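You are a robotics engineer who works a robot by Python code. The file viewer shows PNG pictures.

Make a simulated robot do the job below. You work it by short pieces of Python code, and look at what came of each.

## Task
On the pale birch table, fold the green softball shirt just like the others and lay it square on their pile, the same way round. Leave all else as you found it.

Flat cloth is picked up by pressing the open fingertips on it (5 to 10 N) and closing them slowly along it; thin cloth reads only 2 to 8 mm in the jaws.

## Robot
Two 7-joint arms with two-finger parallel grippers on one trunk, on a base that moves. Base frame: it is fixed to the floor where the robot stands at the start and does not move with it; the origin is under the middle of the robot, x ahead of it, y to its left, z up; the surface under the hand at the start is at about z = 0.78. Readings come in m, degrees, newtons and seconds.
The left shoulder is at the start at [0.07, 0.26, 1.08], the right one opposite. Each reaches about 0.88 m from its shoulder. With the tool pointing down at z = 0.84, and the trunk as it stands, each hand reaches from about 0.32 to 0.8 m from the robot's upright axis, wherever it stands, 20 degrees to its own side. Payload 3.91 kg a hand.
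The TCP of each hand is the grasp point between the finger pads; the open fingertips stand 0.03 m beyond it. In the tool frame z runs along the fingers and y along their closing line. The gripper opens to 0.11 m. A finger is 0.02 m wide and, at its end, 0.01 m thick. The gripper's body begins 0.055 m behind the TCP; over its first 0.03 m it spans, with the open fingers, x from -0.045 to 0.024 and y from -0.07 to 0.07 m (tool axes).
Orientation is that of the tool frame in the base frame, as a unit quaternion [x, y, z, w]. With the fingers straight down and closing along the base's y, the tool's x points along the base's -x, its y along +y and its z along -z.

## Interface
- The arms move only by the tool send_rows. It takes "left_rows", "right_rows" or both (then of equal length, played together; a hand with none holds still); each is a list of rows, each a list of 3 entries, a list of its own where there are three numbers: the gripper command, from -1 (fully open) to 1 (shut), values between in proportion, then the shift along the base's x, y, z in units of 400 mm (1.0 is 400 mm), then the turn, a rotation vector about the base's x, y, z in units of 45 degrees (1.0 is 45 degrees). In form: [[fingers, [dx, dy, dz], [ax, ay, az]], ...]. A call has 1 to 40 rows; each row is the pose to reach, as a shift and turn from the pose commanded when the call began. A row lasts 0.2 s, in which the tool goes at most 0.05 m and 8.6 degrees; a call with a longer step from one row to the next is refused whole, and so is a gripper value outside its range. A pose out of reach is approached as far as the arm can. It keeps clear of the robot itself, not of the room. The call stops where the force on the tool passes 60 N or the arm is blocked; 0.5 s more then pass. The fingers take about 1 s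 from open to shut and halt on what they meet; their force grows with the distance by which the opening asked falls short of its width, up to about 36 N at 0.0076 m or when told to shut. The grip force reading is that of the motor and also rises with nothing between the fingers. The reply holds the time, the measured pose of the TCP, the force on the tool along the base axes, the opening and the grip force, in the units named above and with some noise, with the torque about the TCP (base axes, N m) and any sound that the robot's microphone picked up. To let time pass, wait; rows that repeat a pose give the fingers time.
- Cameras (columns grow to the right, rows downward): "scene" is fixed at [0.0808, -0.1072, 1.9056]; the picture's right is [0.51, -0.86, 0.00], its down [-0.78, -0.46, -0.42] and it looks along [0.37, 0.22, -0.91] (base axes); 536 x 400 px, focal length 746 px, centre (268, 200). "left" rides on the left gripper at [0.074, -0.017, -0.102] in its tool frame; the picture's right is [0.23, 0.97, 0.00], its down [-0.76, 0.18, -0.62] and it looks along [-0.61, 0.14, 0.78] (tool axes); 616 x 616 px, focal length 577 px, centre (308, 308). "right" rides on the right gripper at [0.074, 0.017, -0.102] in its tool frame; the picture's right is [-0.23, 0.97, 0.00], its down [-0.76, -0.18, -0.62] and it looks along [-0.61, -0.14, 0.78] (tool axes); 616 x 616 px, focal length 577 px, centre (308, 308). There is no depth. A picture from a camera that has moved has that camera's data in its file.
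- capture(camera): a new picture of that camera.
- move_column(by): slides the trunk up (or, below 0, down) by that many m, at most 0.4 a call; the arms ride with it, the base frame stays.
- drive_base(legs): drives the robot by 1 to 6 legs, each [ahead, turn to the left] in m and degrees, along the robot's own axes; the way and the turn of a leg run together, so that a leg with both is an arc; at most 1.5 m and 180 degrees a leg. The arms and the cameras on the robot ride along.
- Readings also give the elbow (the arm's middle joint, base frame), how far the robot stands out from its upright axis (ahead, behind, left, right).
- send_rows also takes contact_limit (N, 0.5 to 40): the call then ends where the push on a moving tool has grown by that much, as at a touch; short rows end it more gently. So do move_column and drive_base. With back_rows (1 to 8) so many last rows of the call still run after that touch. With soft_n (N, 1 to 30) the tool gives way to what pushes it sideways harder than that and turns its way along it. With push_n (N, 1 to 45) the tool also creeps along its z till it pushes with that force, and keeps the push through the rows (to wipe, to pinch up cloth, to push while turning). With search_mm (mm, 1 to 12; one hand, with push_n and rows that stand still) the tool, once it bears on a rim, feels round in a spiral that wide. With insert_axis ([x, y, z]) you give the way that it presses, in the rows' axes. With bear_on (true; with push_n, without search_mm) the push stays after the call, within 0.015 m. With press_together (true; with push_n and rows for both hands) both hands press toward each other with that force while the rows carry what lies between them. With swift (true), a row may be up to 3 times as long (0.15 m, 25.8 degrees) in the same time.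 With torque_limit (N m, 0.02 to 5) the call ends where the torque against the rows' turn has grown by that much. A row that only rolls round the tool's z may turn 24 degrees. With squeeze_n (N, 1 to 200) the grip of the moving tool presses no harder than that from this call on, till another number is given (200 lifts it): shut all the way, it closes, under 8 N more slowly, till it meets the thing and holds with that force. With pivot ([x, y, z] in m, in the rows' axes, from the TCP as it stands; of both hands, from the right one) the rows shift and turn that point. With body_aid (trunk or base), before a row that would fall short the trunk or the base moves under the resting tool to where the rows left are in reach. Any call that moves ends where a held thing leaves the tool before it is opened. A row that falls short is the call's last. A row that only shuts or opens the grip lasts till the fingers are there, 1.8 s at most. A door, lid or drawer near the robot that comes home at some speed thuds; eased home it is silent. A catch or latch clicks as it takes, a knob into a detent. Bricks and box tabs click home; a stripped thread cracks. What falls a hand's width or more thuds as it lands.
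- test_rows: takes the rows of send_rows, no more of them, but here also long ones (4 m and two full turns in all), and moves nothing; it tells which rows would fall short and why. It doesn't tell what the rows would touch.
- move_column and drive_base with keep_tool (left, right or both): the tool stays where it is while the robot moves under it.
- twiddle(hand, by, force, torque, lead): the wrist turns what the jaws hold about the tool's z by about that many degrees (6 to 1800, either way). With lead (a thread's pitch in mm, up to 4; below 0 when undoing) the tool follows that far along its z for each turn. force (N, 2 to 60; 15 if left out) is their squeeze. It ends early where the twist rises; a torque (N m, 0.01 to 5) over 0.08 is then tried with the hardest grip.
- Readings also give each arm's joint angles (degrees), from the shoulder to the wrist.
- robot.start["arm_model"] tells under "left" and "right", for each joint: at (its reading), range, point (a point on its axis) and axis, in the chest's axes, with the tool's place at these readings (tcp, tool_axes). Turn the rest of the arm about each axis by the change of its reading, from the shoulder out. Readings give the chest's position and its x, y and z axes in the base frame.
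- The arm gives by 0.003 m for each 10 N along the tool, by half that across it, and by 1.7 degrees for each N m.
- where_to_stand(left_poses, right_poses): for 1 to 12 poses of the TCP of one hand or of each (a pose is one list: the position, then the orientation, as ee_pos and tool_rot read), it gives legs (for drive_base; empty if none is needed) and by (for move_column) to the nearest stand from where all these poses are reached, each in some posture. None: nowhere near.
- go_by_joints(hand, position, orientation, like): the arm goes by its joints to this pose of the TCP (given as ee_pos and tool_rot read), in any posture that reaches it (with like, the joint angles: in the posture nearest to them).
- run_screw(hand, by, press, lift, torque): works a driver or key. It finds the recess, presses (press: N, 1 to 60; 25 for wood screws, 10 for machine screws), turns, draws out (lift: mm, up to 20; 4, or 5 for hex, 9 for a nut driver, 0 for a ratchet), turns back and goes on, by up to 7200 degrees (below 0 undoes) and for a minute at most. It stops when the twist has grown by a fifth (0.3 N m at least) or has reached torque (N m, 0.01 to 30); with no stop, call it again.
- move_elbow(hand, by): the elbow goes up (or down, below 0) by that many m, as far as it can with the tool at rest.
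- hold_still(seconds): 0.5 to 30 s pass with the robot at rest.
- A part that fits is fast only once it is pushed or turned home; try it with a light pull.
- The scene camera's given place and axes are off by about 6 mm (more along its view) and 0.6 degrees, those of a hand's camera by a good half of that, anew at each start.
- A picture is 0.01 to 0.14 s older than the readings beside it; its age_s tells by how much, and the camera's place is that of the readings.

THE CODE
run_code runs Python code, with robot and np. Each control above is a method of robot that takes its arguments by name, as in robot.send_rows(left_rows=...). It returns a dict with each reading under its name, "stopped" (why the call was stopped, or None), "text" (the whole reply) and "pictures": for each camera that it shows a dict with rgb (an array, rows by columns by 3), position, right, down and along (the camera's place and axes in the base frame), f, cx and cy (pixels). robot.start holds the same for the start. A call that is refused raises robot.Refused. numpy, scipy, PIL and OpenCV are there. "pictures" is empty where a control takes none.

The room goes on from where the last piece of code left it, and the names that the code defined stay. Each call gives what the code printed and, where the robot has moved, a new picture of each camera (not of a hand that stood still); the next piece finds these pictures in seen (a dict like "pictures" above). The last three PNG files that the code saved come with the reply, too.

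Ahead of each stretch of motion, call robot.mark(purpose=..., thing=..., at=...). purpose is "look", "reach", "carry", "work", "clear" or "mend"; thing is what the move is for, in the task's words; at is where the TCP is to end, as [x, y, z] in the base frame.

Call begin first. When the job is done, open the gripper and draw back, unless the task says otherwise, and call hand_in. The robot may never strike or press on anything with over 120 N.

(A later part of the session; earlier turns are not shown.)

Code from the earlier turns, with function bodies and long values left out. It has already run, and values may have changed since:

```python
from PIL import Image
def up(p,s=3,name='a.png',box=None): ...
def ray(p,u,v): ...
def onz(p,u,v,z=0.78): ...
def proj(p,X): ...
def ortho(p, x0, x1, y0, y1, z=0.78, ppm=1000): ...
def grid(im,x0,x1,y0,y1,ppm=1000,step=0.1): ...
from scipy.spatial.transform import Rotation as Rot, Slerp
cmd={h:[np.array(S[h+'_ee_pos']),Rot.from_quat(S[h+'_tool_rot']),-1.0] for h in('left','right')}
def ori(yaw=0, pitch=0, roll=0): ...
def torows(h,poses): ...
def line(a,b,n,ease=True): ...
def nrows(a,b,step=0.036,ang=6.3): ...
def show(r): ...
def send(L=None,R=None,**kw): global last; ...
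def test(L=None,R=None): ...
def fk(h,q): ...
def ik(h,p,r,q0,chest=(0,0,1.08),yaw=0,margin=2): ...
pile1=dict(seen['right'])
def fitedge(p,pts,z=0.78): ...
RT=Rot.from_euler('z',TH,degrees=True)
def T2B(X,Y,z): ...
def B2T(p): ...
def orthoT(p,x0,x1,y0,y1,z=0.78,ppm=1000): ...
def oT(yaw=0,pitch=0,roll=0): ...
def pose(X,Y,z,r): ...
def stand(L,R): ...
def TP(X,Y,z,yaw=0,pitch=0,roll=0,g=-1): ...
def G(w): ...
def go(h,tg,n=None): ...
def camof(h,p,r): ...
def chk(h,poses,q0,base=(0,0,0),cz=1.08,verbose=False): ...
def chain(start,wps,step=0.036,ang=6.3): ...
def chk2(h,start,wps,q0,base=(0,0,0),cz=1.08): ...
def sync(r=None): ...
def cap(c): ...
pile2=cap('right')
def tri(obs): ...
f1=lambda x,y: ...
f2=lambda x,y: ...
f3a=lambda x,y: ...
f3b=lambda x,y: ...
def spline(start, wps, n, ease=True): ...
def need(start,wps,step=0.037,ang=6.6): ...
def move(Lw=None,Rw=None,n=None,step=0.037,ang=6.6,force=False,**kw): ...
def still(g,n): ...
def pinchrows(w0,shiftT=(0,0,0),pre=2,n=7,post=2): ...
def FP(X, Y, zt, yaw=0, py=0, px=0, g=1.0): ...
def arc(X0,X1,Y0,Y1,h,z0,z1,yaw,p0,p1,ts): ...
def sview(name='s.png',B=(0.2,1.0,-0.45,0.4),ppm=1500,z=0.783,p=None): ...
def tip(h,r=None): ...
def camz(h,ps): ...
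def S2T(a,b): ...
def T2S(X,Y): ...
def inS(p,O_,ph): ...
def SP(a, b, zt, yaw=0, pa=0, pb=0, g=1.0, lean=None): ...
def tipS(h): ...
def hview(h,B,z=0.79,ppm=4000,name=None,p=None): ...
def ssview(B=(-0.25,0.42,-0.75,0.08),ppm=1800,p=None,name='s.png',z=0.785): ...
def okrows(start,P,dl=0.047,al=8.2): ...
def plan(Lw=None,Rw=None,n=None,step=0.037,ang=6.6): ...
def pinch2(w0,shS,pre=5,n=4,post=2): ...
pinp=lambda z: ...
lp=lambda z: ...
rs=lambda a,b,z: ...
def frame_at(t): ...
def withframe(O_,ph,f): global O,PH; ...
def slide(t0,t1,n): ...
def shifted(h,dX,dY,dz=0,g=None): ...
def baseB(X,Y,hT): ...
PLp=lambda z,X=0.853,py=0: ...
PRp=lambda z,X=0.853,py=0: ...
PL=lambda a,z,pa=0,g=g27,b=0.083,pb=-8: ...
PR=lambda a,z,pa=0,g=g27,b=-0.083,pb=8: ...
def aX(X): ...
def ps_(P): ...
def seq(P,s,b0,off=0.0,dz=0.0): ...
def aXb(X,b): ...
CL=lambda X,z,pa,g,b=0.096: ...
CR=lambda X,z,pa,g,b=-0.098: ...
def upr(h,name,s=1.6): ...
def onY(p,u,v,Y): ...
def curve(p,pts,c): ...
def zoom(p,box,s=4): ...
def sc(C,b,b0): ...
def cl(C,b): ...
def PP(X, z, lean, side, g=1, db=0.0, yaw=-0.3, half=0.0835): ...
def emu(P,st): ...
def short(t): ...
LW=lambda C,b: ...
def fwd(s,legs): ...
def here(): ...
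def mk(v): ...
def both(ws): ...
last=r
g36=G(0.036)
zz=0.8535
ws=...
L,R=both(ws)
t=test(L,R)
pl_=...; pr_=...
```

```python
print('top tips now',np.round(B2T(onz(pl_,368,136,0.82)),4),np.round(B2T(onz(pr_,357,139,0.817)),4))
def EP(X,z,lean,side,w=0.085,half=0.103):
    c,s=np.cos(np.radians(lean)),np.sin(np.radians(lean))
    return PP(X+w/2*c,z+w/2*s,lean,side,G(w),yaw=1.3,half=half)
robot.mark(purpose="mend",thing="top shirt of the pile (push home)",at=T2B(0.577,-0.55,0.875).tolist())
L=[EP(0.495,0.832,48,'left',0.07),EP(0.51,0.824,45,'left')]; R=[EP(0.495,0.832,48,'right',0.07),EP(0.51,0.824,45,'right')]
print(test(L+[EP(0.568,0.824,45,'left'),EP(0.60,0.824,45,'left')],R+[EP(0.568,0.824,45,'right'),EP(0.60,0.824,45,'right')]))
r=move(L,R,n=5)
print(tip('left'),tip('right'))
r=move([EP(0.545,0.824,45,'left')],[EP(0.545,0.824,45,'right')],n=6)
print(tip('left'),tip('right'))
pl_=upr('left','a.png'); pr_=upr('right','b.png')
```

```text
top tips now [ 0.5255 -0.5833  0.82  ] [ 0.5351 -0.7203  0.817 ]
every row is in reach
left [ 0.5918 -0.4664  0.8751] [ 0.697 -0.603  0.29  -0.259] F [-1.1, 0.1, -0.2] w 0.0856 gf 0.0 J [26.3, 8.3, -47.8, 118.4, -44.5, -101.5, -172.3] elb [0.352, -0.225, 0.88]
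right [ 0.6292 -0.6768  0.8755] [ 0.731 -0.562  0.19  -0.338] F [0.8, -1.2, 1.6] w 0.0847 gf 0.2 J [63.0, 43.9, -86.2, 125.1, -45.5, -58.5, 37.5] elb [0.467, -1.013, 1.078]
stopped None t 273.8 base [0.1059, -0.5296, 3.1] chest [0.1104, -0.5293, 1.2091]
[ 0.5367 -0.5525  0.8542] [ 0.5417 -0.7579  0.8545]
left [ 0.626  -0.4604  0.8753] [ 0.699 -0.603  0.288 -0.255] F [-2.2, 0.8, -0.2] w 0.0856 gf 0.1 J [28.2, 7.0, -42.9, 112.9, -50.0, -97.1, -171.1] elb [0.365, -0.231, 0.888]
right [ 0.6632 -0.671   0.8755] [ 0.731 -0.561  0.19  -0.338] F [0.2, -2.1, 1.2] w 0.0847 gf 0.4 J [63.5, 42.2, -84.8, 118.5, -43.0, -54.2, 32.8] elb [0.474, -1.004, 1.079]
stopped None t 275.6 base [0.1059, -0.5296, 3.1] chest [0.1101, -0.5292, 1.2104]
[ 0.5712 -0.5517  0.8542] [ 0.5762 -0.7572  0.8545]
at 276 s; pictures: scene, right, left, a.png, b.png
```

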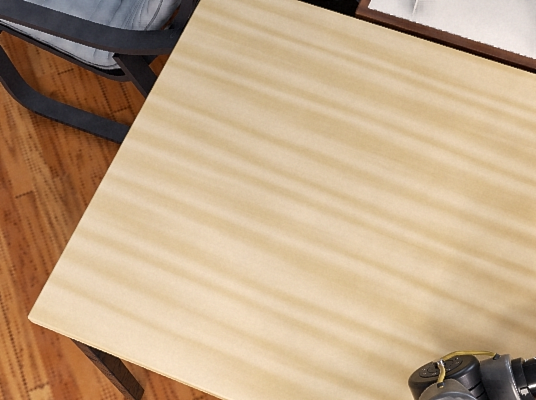

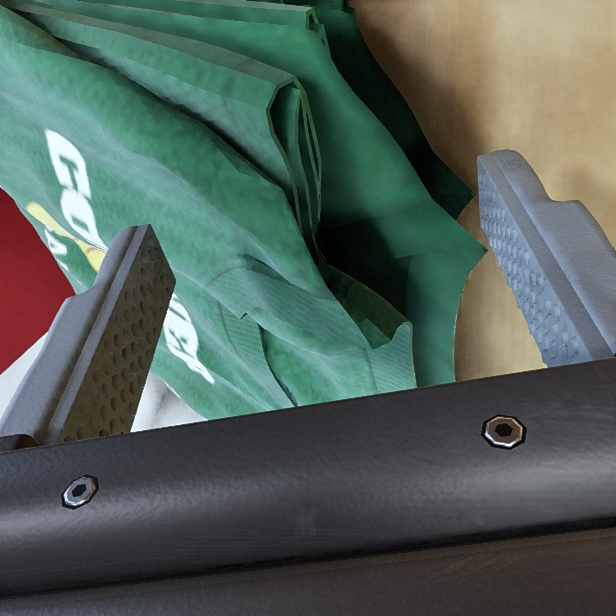

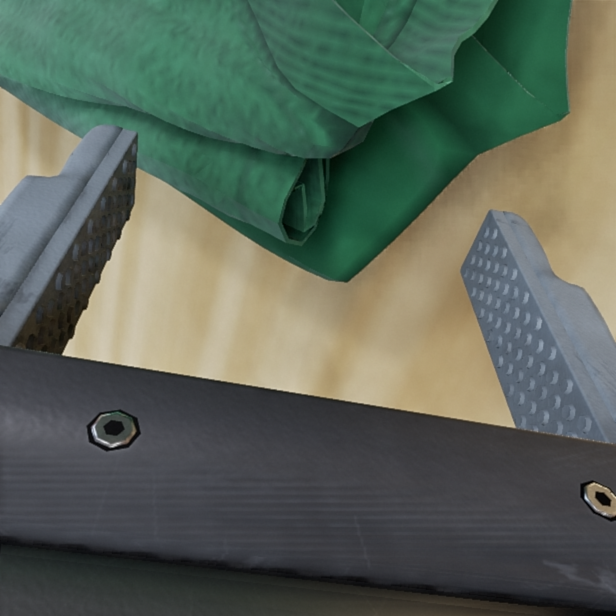

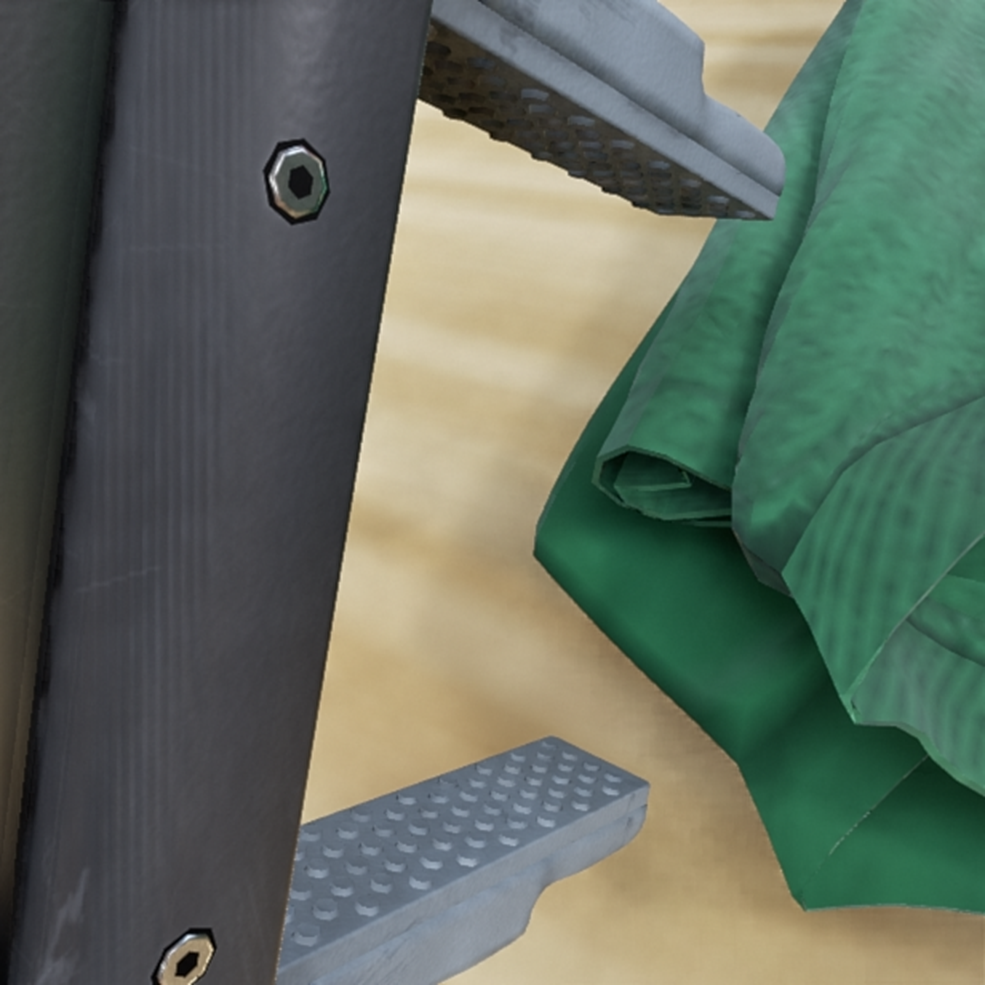

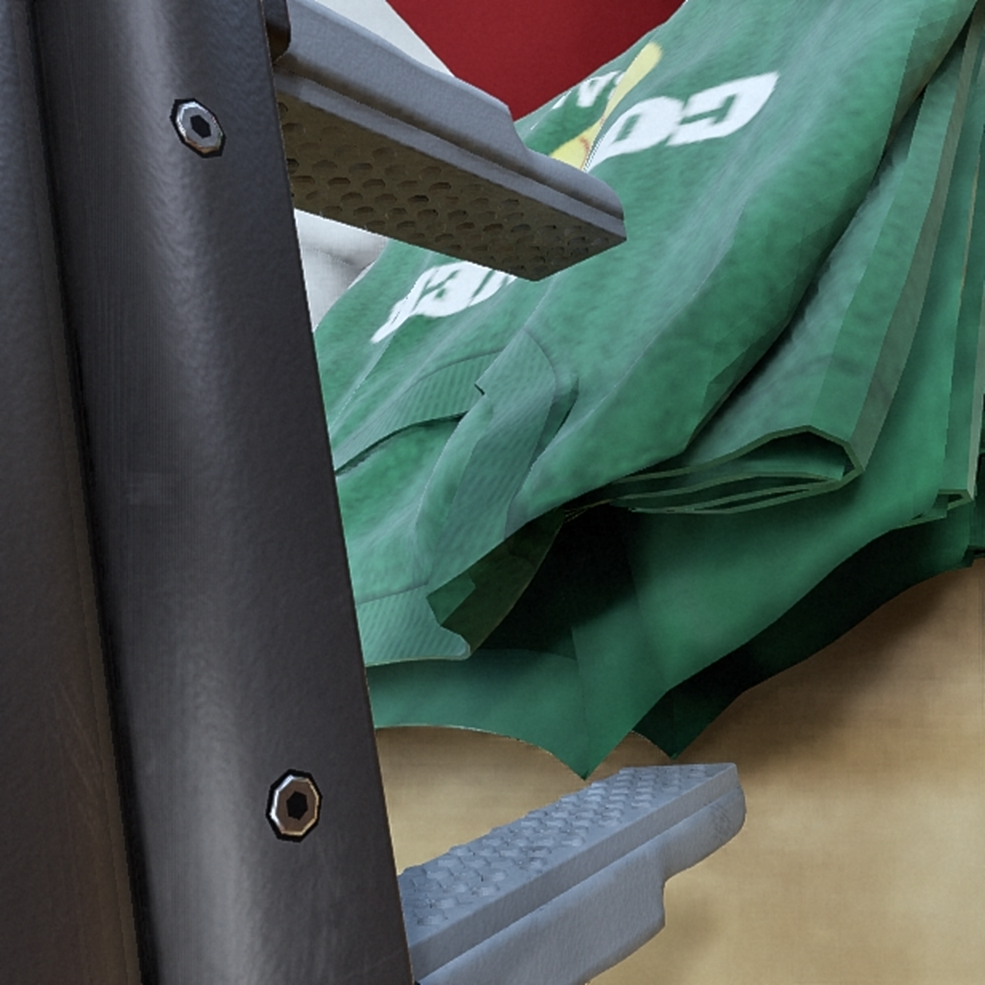

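```python
print('top tips',np.round(B2T(onz(pl_,568,115,0.8207)),4),np.round(B2T(onz(pr_,487,251,0.8185)),4),'home (0.568,-0.5796) (0.576,-0.726)')
print('top L shoulder',np.round(B2T(onz(pl_,346,282,0.828)),4),'home (0.6046,-0.517)')
print('bottom R tip',np.round(B2T(onz(pr_,473,195,0.7801)),4),'home (0.5727,-0.7165)')
print('packet hem R',[np.round(B2T(onz(pr_,300,84,z)),4) for z in(0.838,0.842)],'hem L',[np.round(B2T(onz(pl_,300,243,z)),4) for z in(0.84,0.845)])
print('packet collar L',[np.round(B2T(onz(pl_,452,82,z)),4) for z in(0.84,0.85)],'R',[np.round(B2T(onz(pr_,410,322,z)),4) for z in(0.84,0.85)])
print('left elbow T',B2T(last['left_elbow']))
```

```text
top tips [ 0.5323 -0.5935  0.8207] [ 0.5451 -0.7317  0.8185] home (0.568,-0.5796) (0.576,-0.726)
top L shoulder [ 0.5693 -0.5265  0.828 ] home (0.6046,-0.517)
bottom R tip [ 0.5734 -0.7134  0.7801] home (0.5727,-0.7165)
packet hem R [array([ 0.5875, -0.7841,  0.838 ]), array([ 0.5829, -0.7872,  0.842 ])] hem L [array([ 0.5818, -0.5359,  0.84  ]), array([ 0.5781, -0.5389,  0.845 ])]
packet collar L [array([ 0.5535, -0.5932,  0.84  ]), array([ 0.5482, -0.5946,  0.85  ])] R [array([ 0.5578, -0.7124,  0.84  ]), array([ 0.5494, -0.7286,  0.85  ])]
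left elbow T [ 0.32635341 -0.28298312  0.888     ]
at 276 s; pictures: none, as the robot has not moved
```

```python
def sh2(dl,dr,dY): return [shifted('left',dl,dY)],[shifted('right',dr,dY)]
r=move(*sh2(0.023,0.021,0.004),n=5)
print(tip('left'),tip('right'))
pl_=cap('left'); pr_=cap('right')
```

```text
left [ 0.6486 -0.4523  0.8753] [ 0.699 -0.603  0.288 -0.255] F [-1.4, 0.4, -0.3] w 0.0856 gf 0.2 J [29.9, 5.8, -38.6, 108.9, -59.3, -94.5, -165.9] elb [0.376, -0.237, 0.894]
right [ 0.6832 -0.6636  0.8759] [ 0.731 -0.561  0.19  -0.338] F [0.2, -2.0, 1.6] w 0.0847 gf 0.2 J [64.4, 40.4, -84.4, 114.5, -42.6, -52.0, 31.5] elb [0.482, -0.993, 1.08]
stopped None t 277.1 base [0.1059, -0.5296, 3.1] chest [0.1101, -0.5292, 1.2103]
[ 0.5948 -0.5471  0.8542] [ 0.597  -0.7529  0.8549]
at 277 s; pictures: scene, right, left
```

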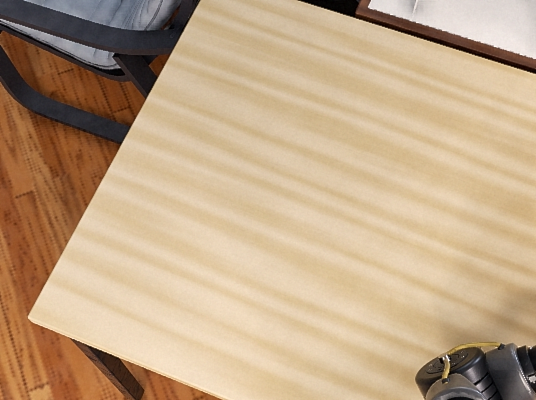

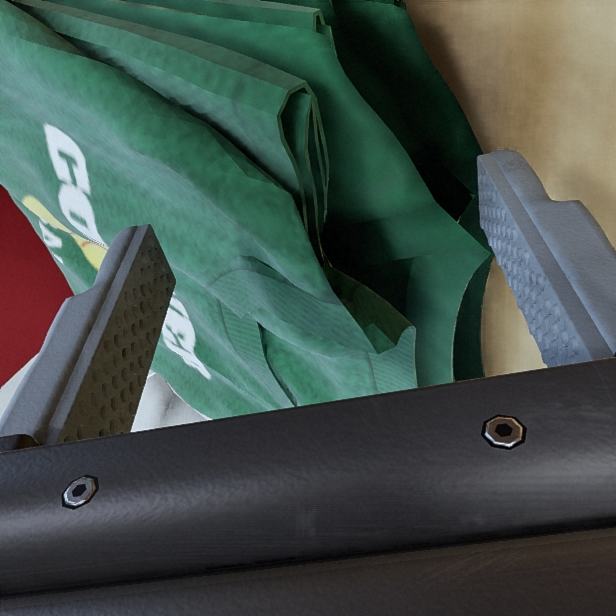

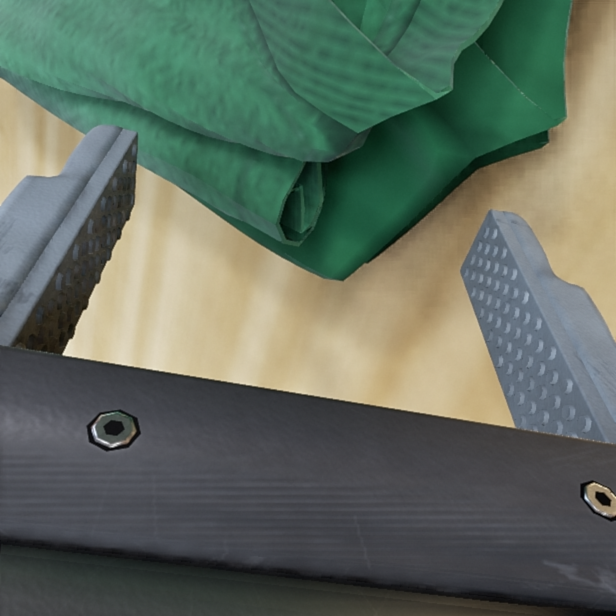

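```python
print('top tips',np.round(B2T(onz(pl_,566,121,0.8207)),4),np.round(B2T(onz(pr_,491,254,0.82)),4),'home (0.568,-0.5796) (0.576,-0.726)')
print('top L shoulder',np.round(B2T(onz(pl_,342,280,0.828)),4),'home (0.6046,-0.517)')
print('top R shoulder',np.round(B2T(onz(pr_,317,24,0.829)),4),'home (0.6147,-0.7886)')
print('bottom L tip',np.round(B2T(onz(pl_,548,144,0.7813)),4),'home (0.5707,-0.5705)')
print('mid R tip',np.round(B2T(onz(pr_,473,195,0.80)),4),'home (0.5814,-0.7287)')
Image.fromarray(zoom(pr_,(270,0,520,300),3)).save('b.png')
```

```text
top tips [ 0.5558 -0.5877  0.8207] [ 0.5639 -0.7283  0.82  ] home (0.568,-0.5796) (0.576,-0.726)
top L shoulder [ 0.5946 -0.5218  0.828 ] home (0.6046,-0.517)
top R shoulder [ 0.6084 -0.7905  0.829 ] home (0.6147,-0.7886)
bottom L tip [ 0.5697 -0.5748  0.7813] home (0.5707,-0.5705)
mid R tip [ 0.5823 -0.728   0.8   ] home (0.5814,-0.7287)
at 277 s; pictures: b.png
```

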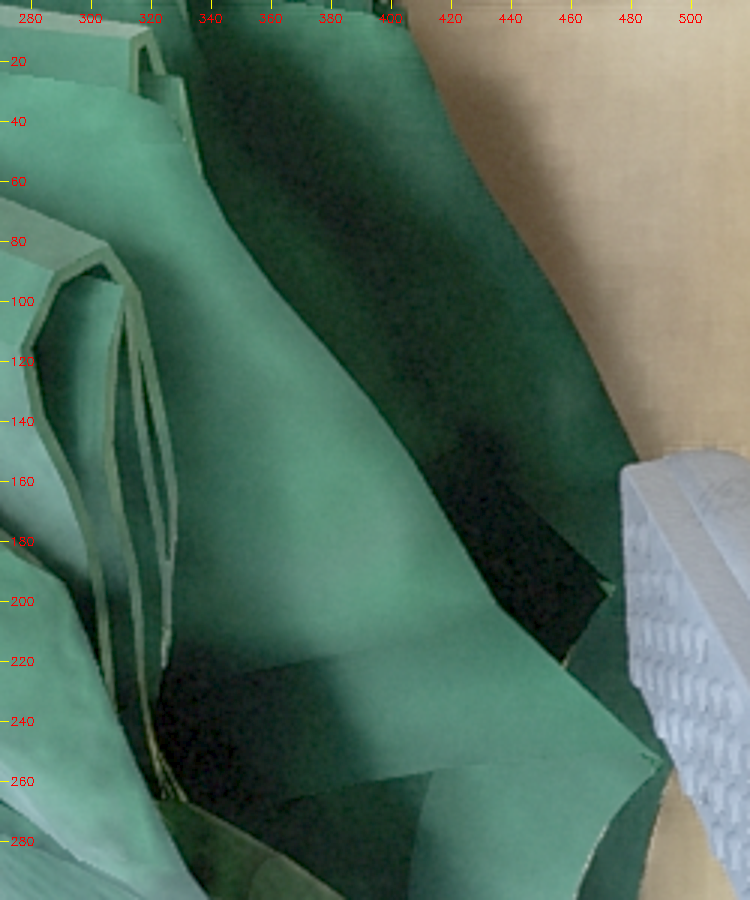

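```python
r=move(*sh2(0.0115,0.011,0.004),n=4)
print(tip('left'),tip('right'))
pl_=cap('left'); pr_=cap('right')
```

```text
left [ 0.6593 -0.4473  0.8759] [ 0.698 -0.603  0.289 -0.255] F [-1.6, 0.4, -0.3] w 0.0856 gf 0.2 J [31.3, 5.8, -37.4, 106.9, -63.3, -93.1, -162.9] elb [0.384, -0.236, 0.9]
right [ 0.694  -0.659   0.8754] [ 0.731 -0.561  0.19  -0.338] F [-0.3, -2.1, 1.5] w 0.0847 gf 0.6 J [64.8, 39.2, -84.2, 112.2, -42.3, -51.0, 30.6] elb [0.487, -0.987, 1.08]
stopped None t 278.4 base [0.1059, -0.5296, 3.1] chest [0.11, -0.5294, 1.2103]
[ 0.6061 -0.5438  0.8548] [ 0.6084 -0.75    0.8544]
at 278 s; pictures: scene, right, left
```

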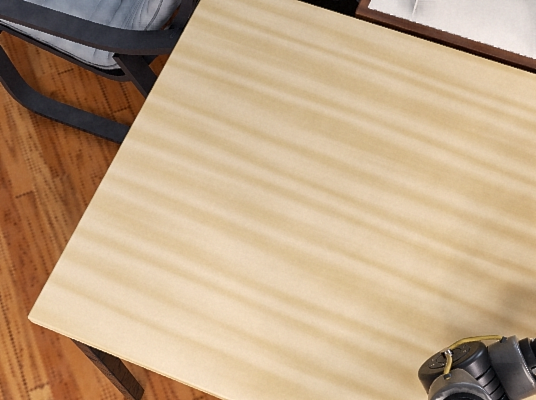

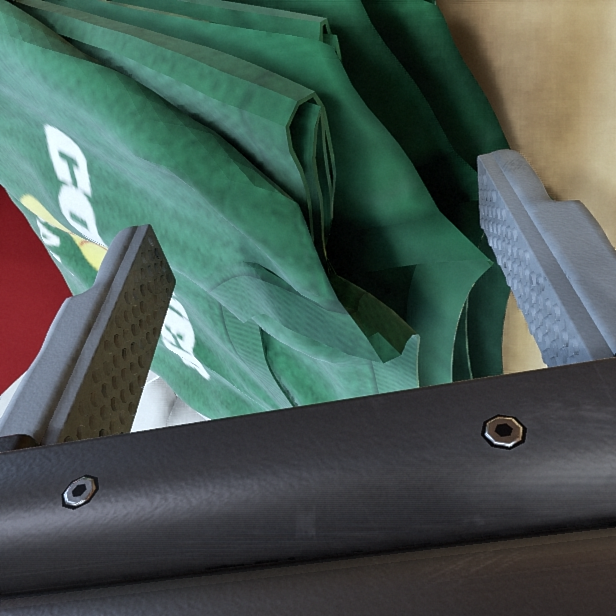

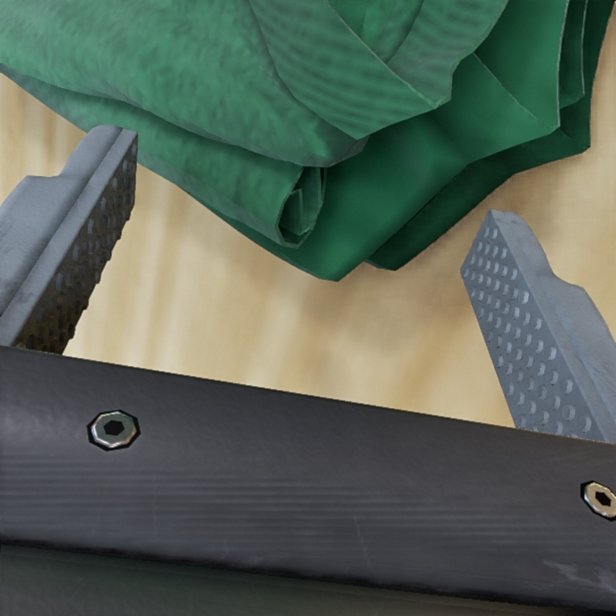

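```python
print('top tips',np.round(B2T(onz(pl_,559,127,0.8207)),4),np.round(B2T(onz(pr_,493,263,0.82)),4),'home (0.568,-0.5796) (0.576,-0.726)')
print('mid L tip',np.round(B2T(onz(pl_,583,96,0.8018)),4),'home (0.5732,-0.5832)','bottom L tip',np.round(B2T(onz(pl_,590,150,0.7813)),4),'home (0.5707,-0.5705)')
print('top L shoulder',np.round(B2T(onz(pl_,336,280,0.828)),4),'home (0.6046,-0.517)')
g0=G(0.085)
Lw=[shifted('left',-0.015,0,0.02),FP(0.60,-0.50,0.96,90,35,-8,g0),FP(0.62,-0.45,1.03,90,25,-8,g0)]
Rw=[shifted('right',-0.015,0,0.02),FP(0.62,-0.77,1.0,90,32,5,g0),FP(0.68,-0.78,1.16,90,18,0,g0)]
print(test(Lw,Rw))
def camat(h,P):
    c={'left':([0.074,-0.017,-0.102],[0.23,0.97,0],[-0.76,0.18,-0.62],[-0.61,0.14,0.78]),'right':([0.074,0.017,-0.102],[-0.23,0.97,0],[-0.76,-0.18,-0.62],[-0.61,-0.14,0.78])}[h]
    return dict(position=P[0]+P[1].apply(c[0]),right=P[1].apply(c[1]),down=P[1].apply(c[2]),along=P[1].apply(c[3]),f=577,cx=308,cy=308)
for P in (FP(0.68,-0.78,1.16,90,18,0,g0),FP(0.66,-0.82,1.16,90,18,0,g0),FP(0.64,-0.84,1.18,90,18,0,g0),FP(0.62,-0.80,1.20,90,22,0,g0)):
    c=camat('right',P); print([np.round(proj(c,T2B(X,Y,0.85))).astype(int).tolist() for X,Y in((0.57,-0.51),(0.93,-0.51),(0.93,-0.79),(0.57,-0.79))])
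```

```text
top tips [ 0.5682 -0.5826  0.8207] [ 0.5744 -0.7226  0.82  ] home (0.568,-0.5796) (0.576,-0.726)
mid L tip [ 0.5722 -0.5888  0.8018] home (0.5732,-0.5832) bottom L tip [ 0.5694 -0.5745  0.7813] home (0.5707,-0.5705)
top L shoulder [ 0.6084 -0.5168  0.828 ] home (0.6046,-0.517)
left hand would fall short: row 2, 3 (row 2: joint 7 at its end (1 is at the shoulder); short by 0.092 m and 10.0 degrees; another posture of the arm reaches the last pose; with body_aid the robot looks for a place from which the rows are in reach)
[[610, 290], [239, 287], [131, 9], [656, -103]]
[[582, 324], [234, 315], [132, 64], [609, -17]]
[[557, 325], [231, 316], [134, 82], [571, 14]]
[[563, 283], [238, 269], [144, 21], [581, -61]]
at 278 s; pictures: scene
```

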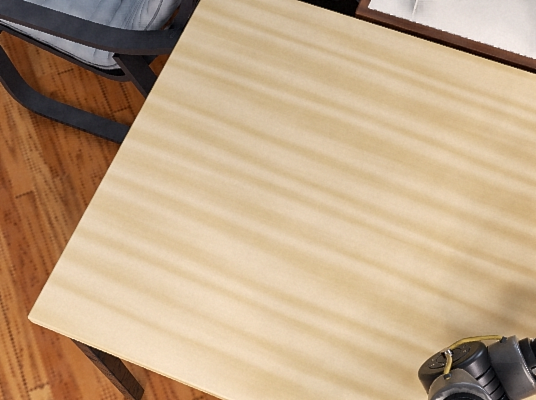

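```python
go=G(0.11)
for P in (FP(0.62,-0.82,1.22,90,12,0,go),FP(0.60,-0.83,1.22,90,14,0,go),FP(0.62,-0.84,1.24,90,12,0,go)):
    c=camat('right',P); print([np.round(proj(c,T2B(X,Y,0.85))).astype(int).tolist() for X,Y in((0.57,-0.51),(0.93,-0.51),(0.93,-0.79),(0.57,-0.79))])
Rw=[shifted('right',-0.015,0,0.025),FP(0.60,-0.78,1.02,90,32,5,go),FP(0.62,-0.83,1.22,90,12,0,go)]
for Lw in ([shifted('left',-0.015,0,0.025),shifted('left',-0.02,0.06,0.12)],[shifted('left',-0.015,0,0.025),shifted('left',-0.03,0.12,0.14)]):
    print(short(test(*plan(Lw,Rw))))
```

```text
[[496, 281], [187, 299], [78, 66], [484, -18]]
[[489, 290], [188, 300], [83, 74], [474, -1]]
[[496, 285], [198, 302], [98, 80], [484, 4]]
left: row 4, 5, 6, 7, 8, 9, 10, 11 (row 4: the arm would meet the robot's body; short by 0.008 m and 0.0 degrees
left: row 3, 4, 5, 6, 7, 8, 9, 10, 11 (row 3: joint 7 at its end; short by 0.006 m and 0.0 degrees
at 278 s; pictures: scene
```

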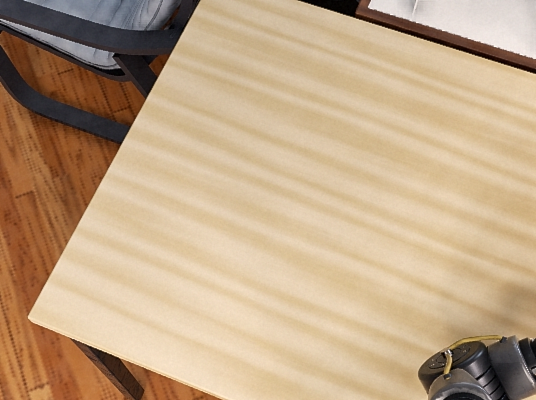

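```python
print(last["left joints allow a turn about the tool's z of"])
def rolled(P,a): return (P[0],P[1]*Rot.from_euler('z',a,degrees=True),P[2])
for a in(20,-20,40,-40):
    for d in((0.0,0.06,0.14),(0.03,0.03,0.16)):
        Lw=[shifted('left',-0.012,0,0.03),rolled(shifted('left',*d),a)]
        print(a,d,short(test(*plan(Lw,Rw))))
```

```text
[20.0, -360.0]
20 (0.0, 0.06, 0.14) left: row 4, 5, 6, 7, 8, 9, 10, 11 (row 4: joint 7 at its end; short by 0.015 m and 3.0 degrees
20 (0.03, 0.03, 0.16) left: row 4, 5, 6, 7, 8, 9, 10, 11 (row 4: joint 7 at its end; short by 0.019 m and 3.0 degrees
-20 (0.0, 0.06, 0.14) left: row 4, 5, 6, 7, 8, 9, 10, 11 (row 4: the arm would meet the robot's body; short by 0.011 m and 2.0 degrees
-20 (0.03, 0.03, 0.16) left: row 4, 5, 6, 7, 8, 9, 10, 11 (row 4: the arm would meet the robot's body; short by 0.016 m and 3.0 degrees
40 (0.0, 0.06, 0.14) left: row 3, 4, 5, 6, 7, 8, 9, 10, 11 (row 3: joint 7 at its end; short by 0.016 m and 4.0 degrees
40 (0.03, 0.03, 0.16) left: row 3, 4, 5, 6, 7, 8, 9, 10, 11 (row 3: joint 5, 7 at its end; short by 0.017 m and 4.0 degrees
-40 (0.0, 0.06, 0.14) left: row 3, 4, 5, 6, 7, 8, 9, 10, 11 (row 3: the arm would meet the robot's body; short by 0.009 m and 2.0 degrees
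-40 (0.03, 0.03, 0.16) left: row 3, 4, 5, 6, 7, 8, 9, 10, 11 (row 3: the arm would meet the robot's body; short by 0.011 m and 3.0 degrees
at 278 s; pictures: scene
```

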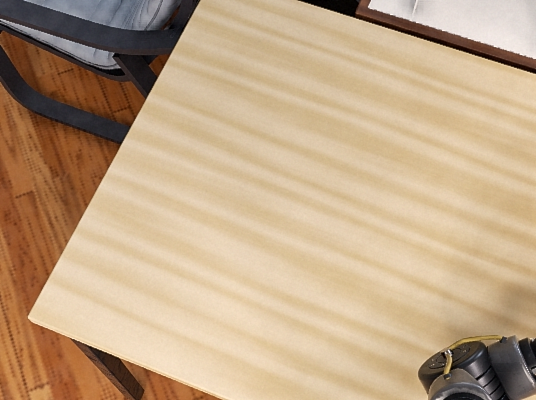

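```python
robot.mark(purpose="look",thing="green softball shirt on the pile",at=T2B(0.614,-0.83,1.25).tolist())
Lw=[shifted('left',-0.012,0.004,0.012),shifted('left',-0.015,0.02,0.032)]
Rw=[shifted('right',-0.015,0,0.025),FP(0.60,-0.78,1.02,90,32,5,go),FP(0.615,-0.84,1.22,90,13,0,go)]
L,R=plan(Lw,Rw); n=len(R); L=spline(cmd['left'],Lw,4); L+= [L[-1]]*(n-4)
t=test(L,R); print(t)
if t.startswith('every'):
    r=send(L,R); show(r)
    top1=cap('right'); up(top1,1.6,'a.png')
    B=(0.53,0.97,-0.85,-0.45)
    Image.fromarray(grid(orthoT(top1,*B,z=0.852,ppm=2200),*B,ppm=2200,step=0.05)).save('b.png')
```

```text
left hand would fall short: row 4, 5, 6, 7, 8, 9, 10, 11 (row 4: joint 5, 7 at its end (1 is at the shoulder); short by 0.006 m and 0.0 degrees; another posture of the arm reaches the last pose; with body_aid the robot looks for a place from which the rows are in reach)
at 278 s; pictures: scene
```

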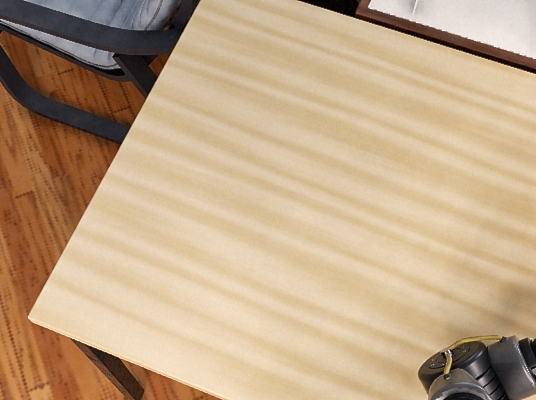

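```python
def leaned(P,a): return (P[0],RT*Rot.from_euler('y',-a,degrees=True)*RT.inv()*P[1],P[2])
best=None
for name,Lw in dict(
  a=[leaned(shifted('left',-0.02,0.0,0.01),4),leaned(shifted('left',-0.03,0.0,0.05),14),leaned(shifted('left',0.0,0.0,0.14),20)],
  b=[leaned(shifted('left',-0.02,0.0,0.01),4),leaned(shifted('left',-0.02,0.02,0.05),16),leaned(shifted('left',0.02,0.05,0.14),20)],
  c=[leaned(shifted('left',-0.02,0.0,0.01),4),leaned(shifted('left',-0.03,0.0,0.04),12)],
  d=[shifted('left',-0.02,0.0,0.005)]).items():
    print(name,short(test(*plan(Lw,Rw))))
```

```text
a OK
b OK
c OK
d OK
at 278 s; pictures: scene
```

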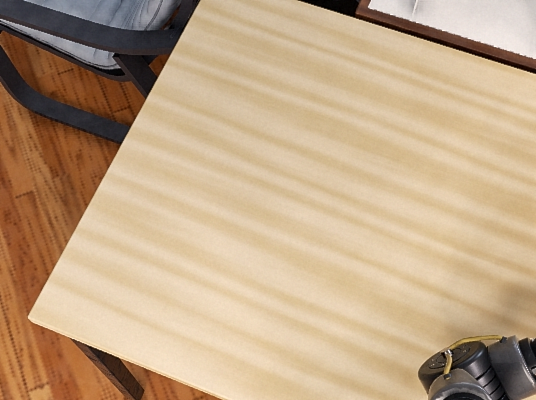

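```python
Lw=[leaned(shifted('left',-0.02,0.0,0.01),4),leaned(shifted('left',-0.028,0.02,0.055),15),leaned(shifted('left',0.02,0.06,0.15),20)]
r=move(Lw,Rw,n=13)
if r:
    top1=cap('right'); up(top1,1.6,'a.png')
    B=(0.53,0.97,-0.85,-0.45)
    Image.fromarray(grid(orthoT(top1,*B,z=0.852,ppm=2200),*B,ppm=2200,step=0.05)).save('b.png')
```

```text
NOT MOVED left hand would fall short: row 12, 13 (row 12: joint 5, 7 at its end (1 is at the shoulder); short by 0.004 m and 0.0 degrees; another posture of the arm reaches the last pose; with body_aid the robot looks for a place from which the rows are in reach)
at 278 s; pictures: scene
```

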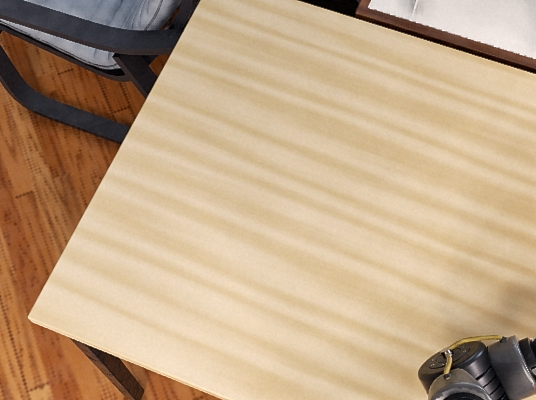

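```python
Lw=[leaned(shifted('left',-0.02,0.0,0.01),4),leaned(shifted('left',-0.028,0.02,0.055),16),leaned(shifted('left',0.02,0.05,0.14),23)]
r=move(Lw,Rw,n=13)
if r:
    top1=cap('right'); up(top1,1.6,'a.png')
    B=(0.53,0.97,-0.85,-0.45)
    Image.fromarray(grid(orthoT(top1,*B,z=0.852,ppm=2200),*B,ppm=2200,step=0.05)).save('b.png')
```

```text
left [ 0.6718 -0.3939  1.0153] [ 0.618 -0.55   0.405 -0.389] F [-0.7, 0.4, -0.3] w 0.0856 gf 0.0 J [40.0, 14.3, -38.3, 124.4, -64.8, -97.4, -161.1] elb [0.421, -0.178, 0.94]
right [ 0.7265 -0.74    1.25  ] [ 0.754 -0.648  0.071 -0.086] F [0.1, -0.4, 0.1] w 0.1096 gf 0.0 J [138.9, 18.8, -126.9, 77.5, -73.5, 39.0, 47.8] elb [0.452, -0.872, 1.473]
stopped None t 281.6 base [0.1059, -0.5296, 3.1] chest [0.1102, -0.5289, 1.2094]
at 282 s; pictures: scene, right, left, a.png, b.png
```

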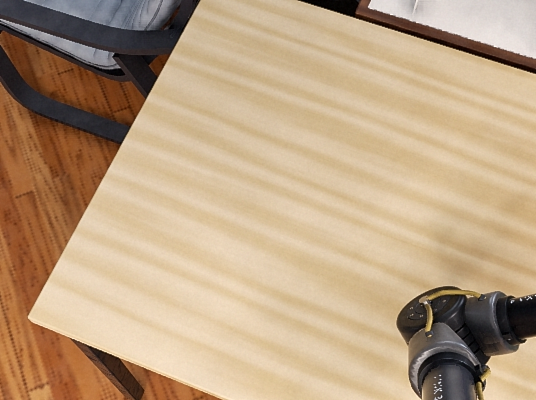

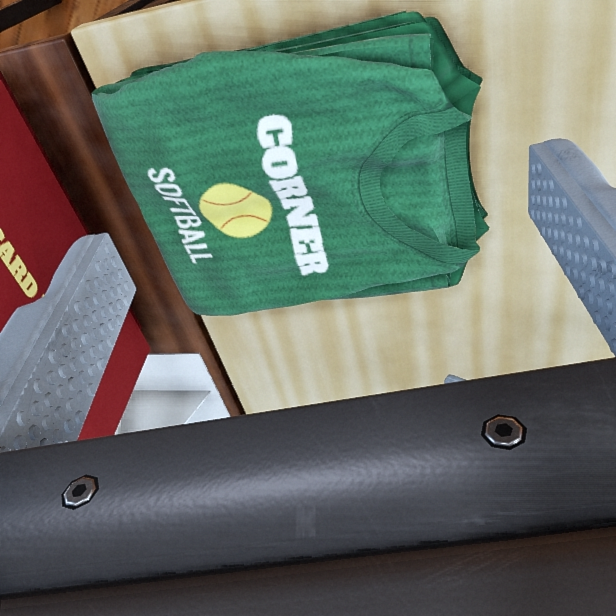

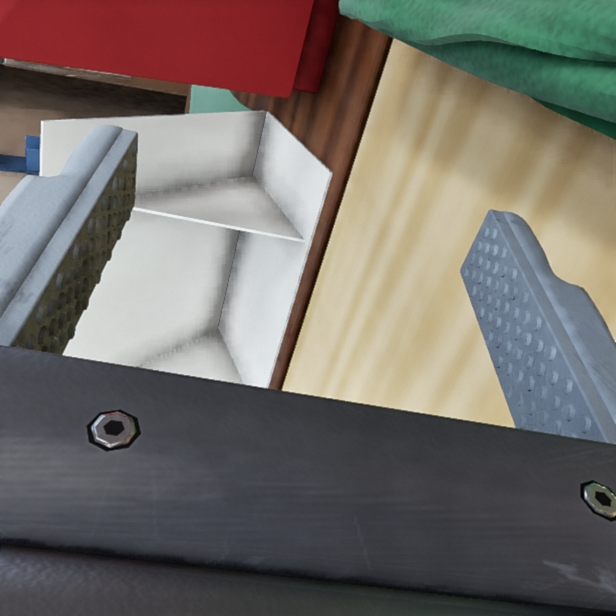

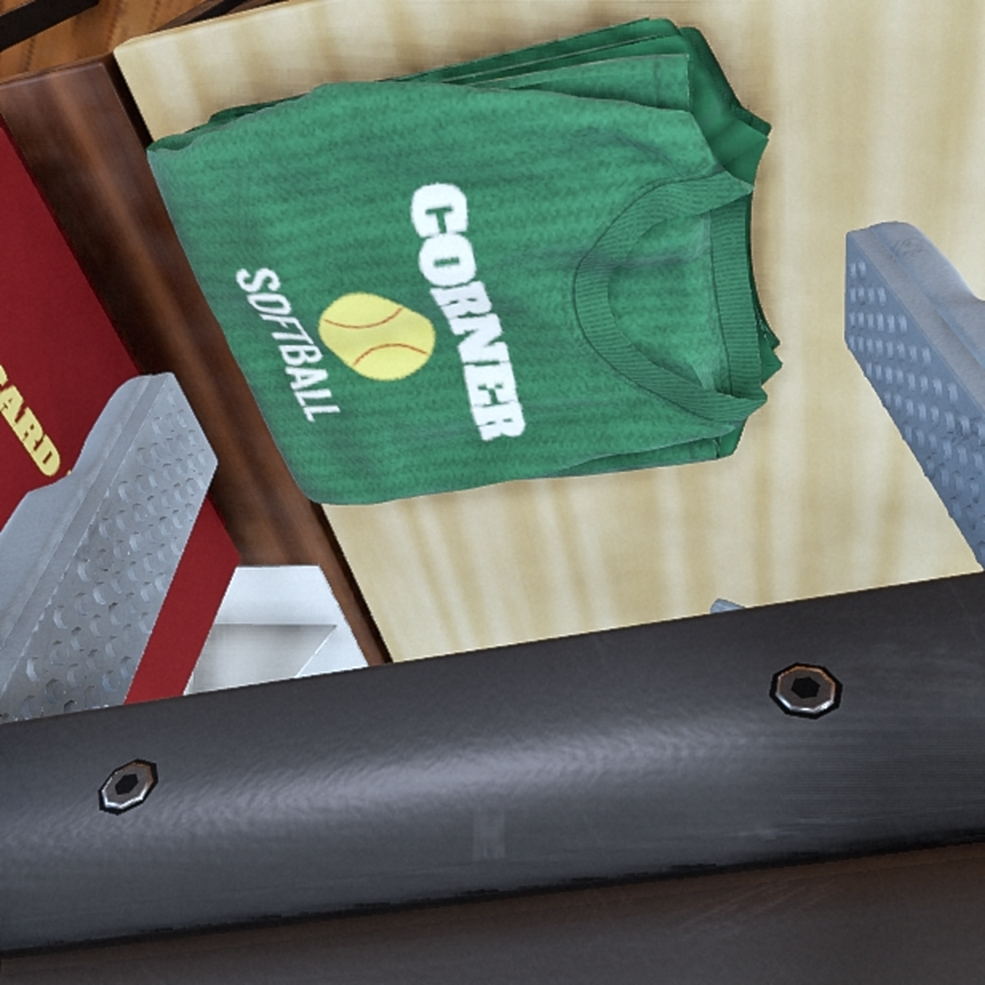

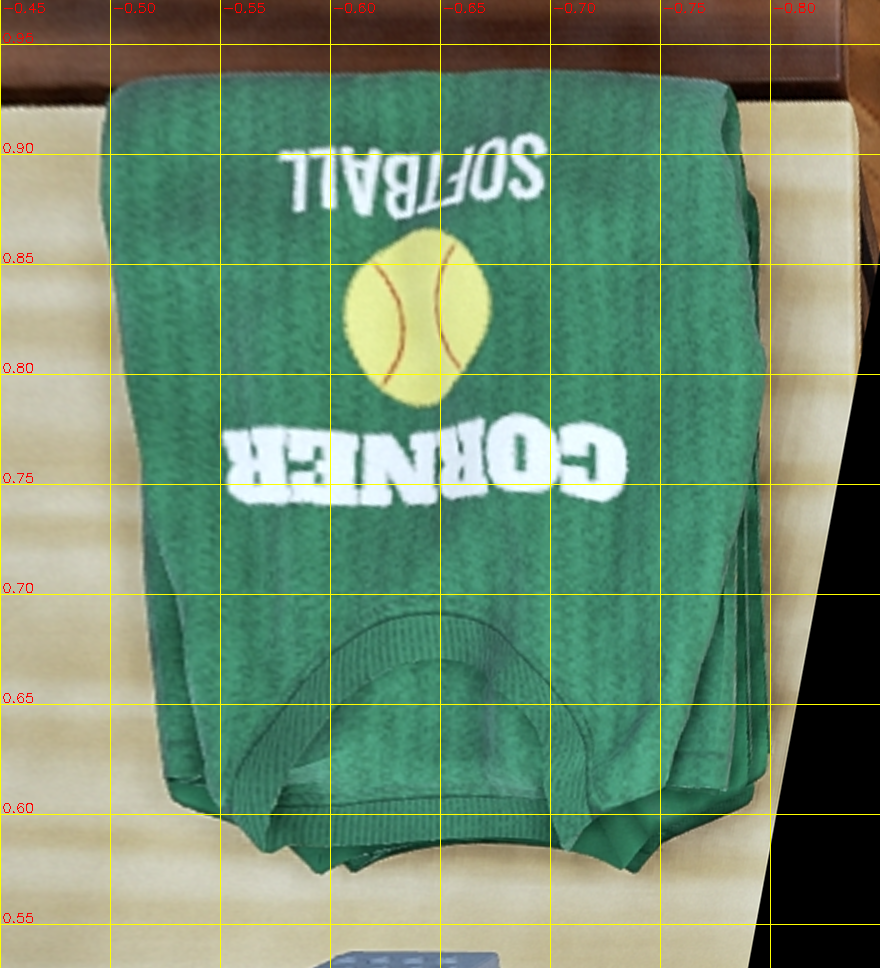

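```python
Image.fromarray(zoom(pr_,(0,90,260,420),3)).save('a.png')
Image.fromarray(zoom(top1,(80,40,400,330),3)).save('b.png')
pl2=cap('left'); Image.fromarray(zoom(pl2,(320,0,616,160),3)).save('c.png')
```

```text
at 282 s; pictures: a.png, b.png, c.png
```

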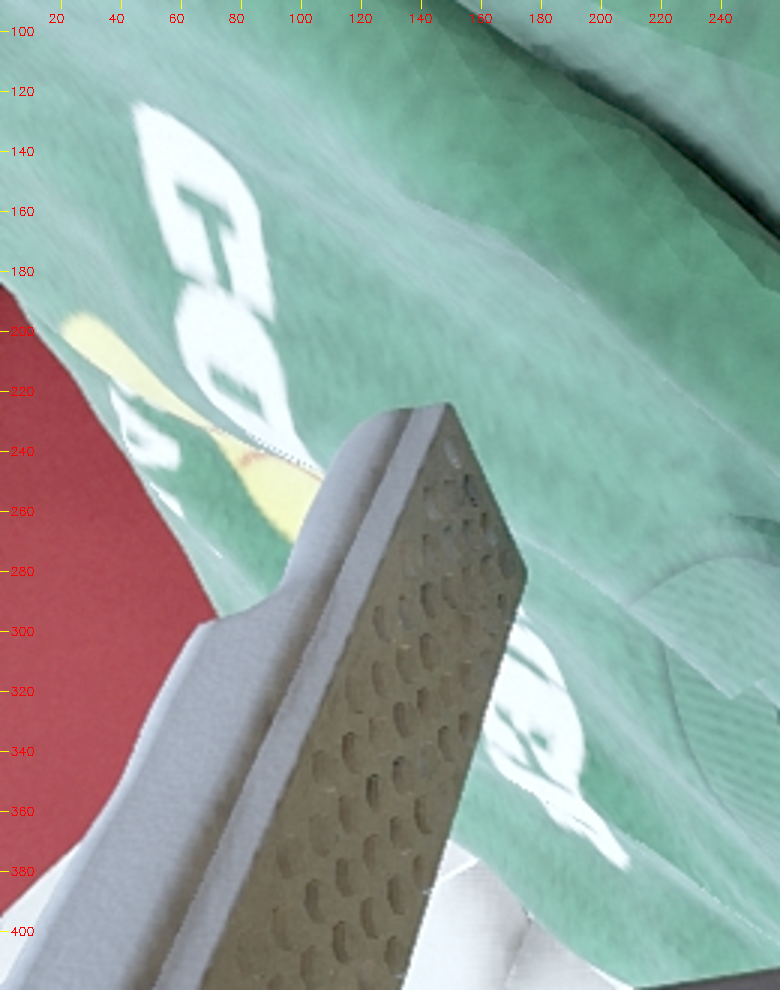

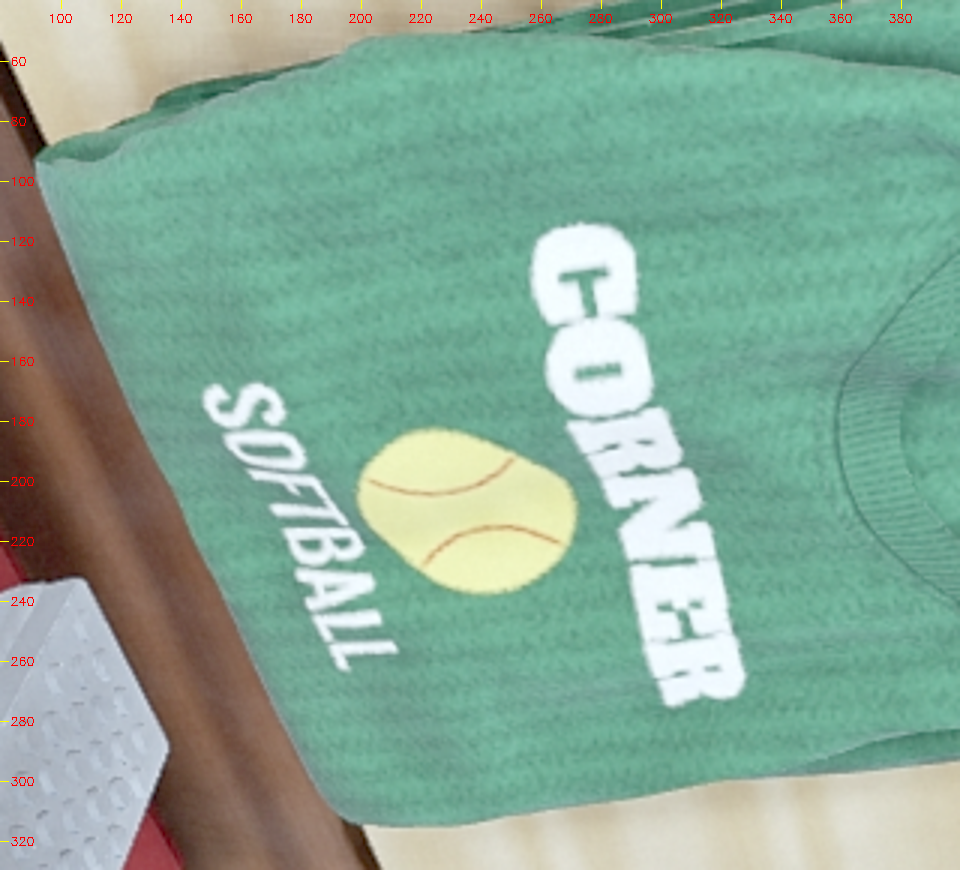

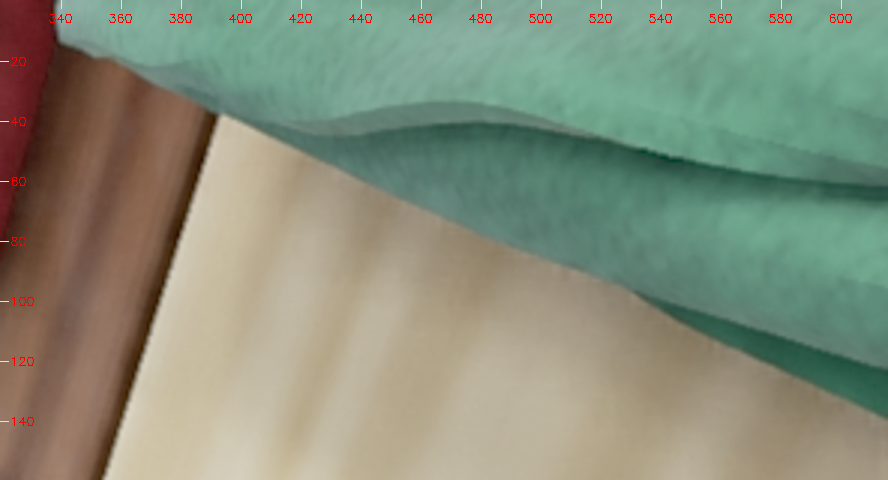

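```python
for nm,a,b in (('C hole',(66,155),(275,131)),('O hole',(79,218),(279,164)),('R corner',(209,379),(326,272)),('ball right',(24,195),(222,183)),('collar tip R',(418,335),(471,118)),('hem R',(312,92),(430,35))):
    print(nm,tri([(pr_,a),(top1,b)]))
print('far-left corner',tri([(pl2,(340,13)),(top1,(195,312))]))
print('far-right corner',[np.round(B2T(onz(top1,92,94,z)),3) for z in(0.85,0.865,0.88)])
print('pile right edge',[np.round(B2T(onz(top1,*uv,z)),3) for uv,z in(((135,71),0.785),((405,12),0.785))])
```

```text
C hole (array([ 0.7572, -0.7227,  0.8583]), [[1.3, 2.7], [-0.8, -1.2]])
O hole (array([ 0.7584, -0.6939,  0.8678]), [[0.8, 1.6], [-0.6, -0.7]])
R corner (array([ 0.7443, -0.5568,  0.8564]), [[0.4, 0.8], [-0.5, -0.4]])
ball right (array([ 0.8208, -0.6837,  0.8708]), [[1.7, 3.2], [-1.1, -1.6]])
collar tip R (array([ 0.5848, -0.7032,  0.842 ]), [[2.3, 3.2], [-1.3, -0.7]])
hem R (array([ 0.6124, -0.7769,  0.8409]), [[1.6, 4.8], [-0.8, -1.3]])
far-left corner (array([ 0.9162, -0.5158,  0.8651]), [[-2.6, 1.1], [0.6, -1.6]])
far-right corner [array([ 0.932, -0.779,  0.85 ]), array([ 0.921, -0.784,  0.865]), array([ 0.91 , -0.788,  0.88 ])]
pile right edge [array([ 0.918, -0.777,  0.785]), array([ 0.636, -0.783,  0.785])]
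at 282 s; pictures: none, as the robot has not moved
```

```python
robot.mark(purpose="clear",thing="green softball shirt on the pile",at=(cmd['left'][0]+T2B(-0.13,0.012,0.01)).tolist())
Lw=[(lambda P:(P[0],P[1],-1.0))(leaned(shifted('left',0.0,0,0.012),3))]
r=move(Lw,None,n=2)
r=robot.drive_base(legs=[[-0.13,0]]); last=r; show(r); sync(); print(tip('left'),tip('right'))
top2=cap('right'); up(top2,1.6,'a.png')
B=(0.53,0.97,-0.85,-0.45)
Image.fromarray(np.hstack([grid(orthoT(top2,*B,z=0.86,ppm=1600),*B,ppm=1600,step=0.05),grid(orthoT(pile2,*B,z=0.833,ppm=1600),*B,ppm=1600,step=0.05)])).save('b.png')
```

```text
left [ 0.6715 -0.3948  1.0272] [ 0.606 -0.542  0.417 -0.407] F [-0.6, 0.1, -0.5] w 0.11 gf 0.0 J [42.2, 15.2, -40.6, 125.2, -66.6, -98.6, -157.6] elb [0.43, -0.174, 0.951]
right [ 0.7267 -0.7403  1.2497] [ 0.753 -0.648  0.071 -0.086] F [0.2, -0.2, 0.3] w 0.1096 gf 0.2 J [138.8, 18.8, -126.8, 77.5, -73.5, 38.9, 47.8] elb [0.452, -0.872, 1.473]
stopped None t 282.2 base [0.1059, -0.5296, 3.1] chest [0.1103, -0.5292, 1.2094]
left [ 0.545  -0.4006  1.0268] [ 0.606 -0.541  0.419 -0.407] F [-0.6, 0.3, -0.4] w 0.11 gf 0.1 J [42.6, 15.4, -41.2, 125.2, -67.1, -98.6, -156.3] elb [0.303, -0.178, 0.953]
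right [ 0.6004 -0.7462  1.2489] [ 0.754 -0.648  0.071 -0.086] F [0.2, -0.8, -0.1] w 0.1096 gf 0.1 J [138.8, 18.8, -126.8, 77.6, -73.5, 38.9, 47.9] elb [0.325, -0.878, 1.473]
stopped None t 284.1 base [-0.0167, -0.534, 2.8] chest [-0.016, -0.5353, 1.2093]
[ 0.5072 -0.4807  1.0172] [ 0.4887 -0.8275  1.2196]
at 284 s; pictures: scene, right, left, a.png, b.png
```

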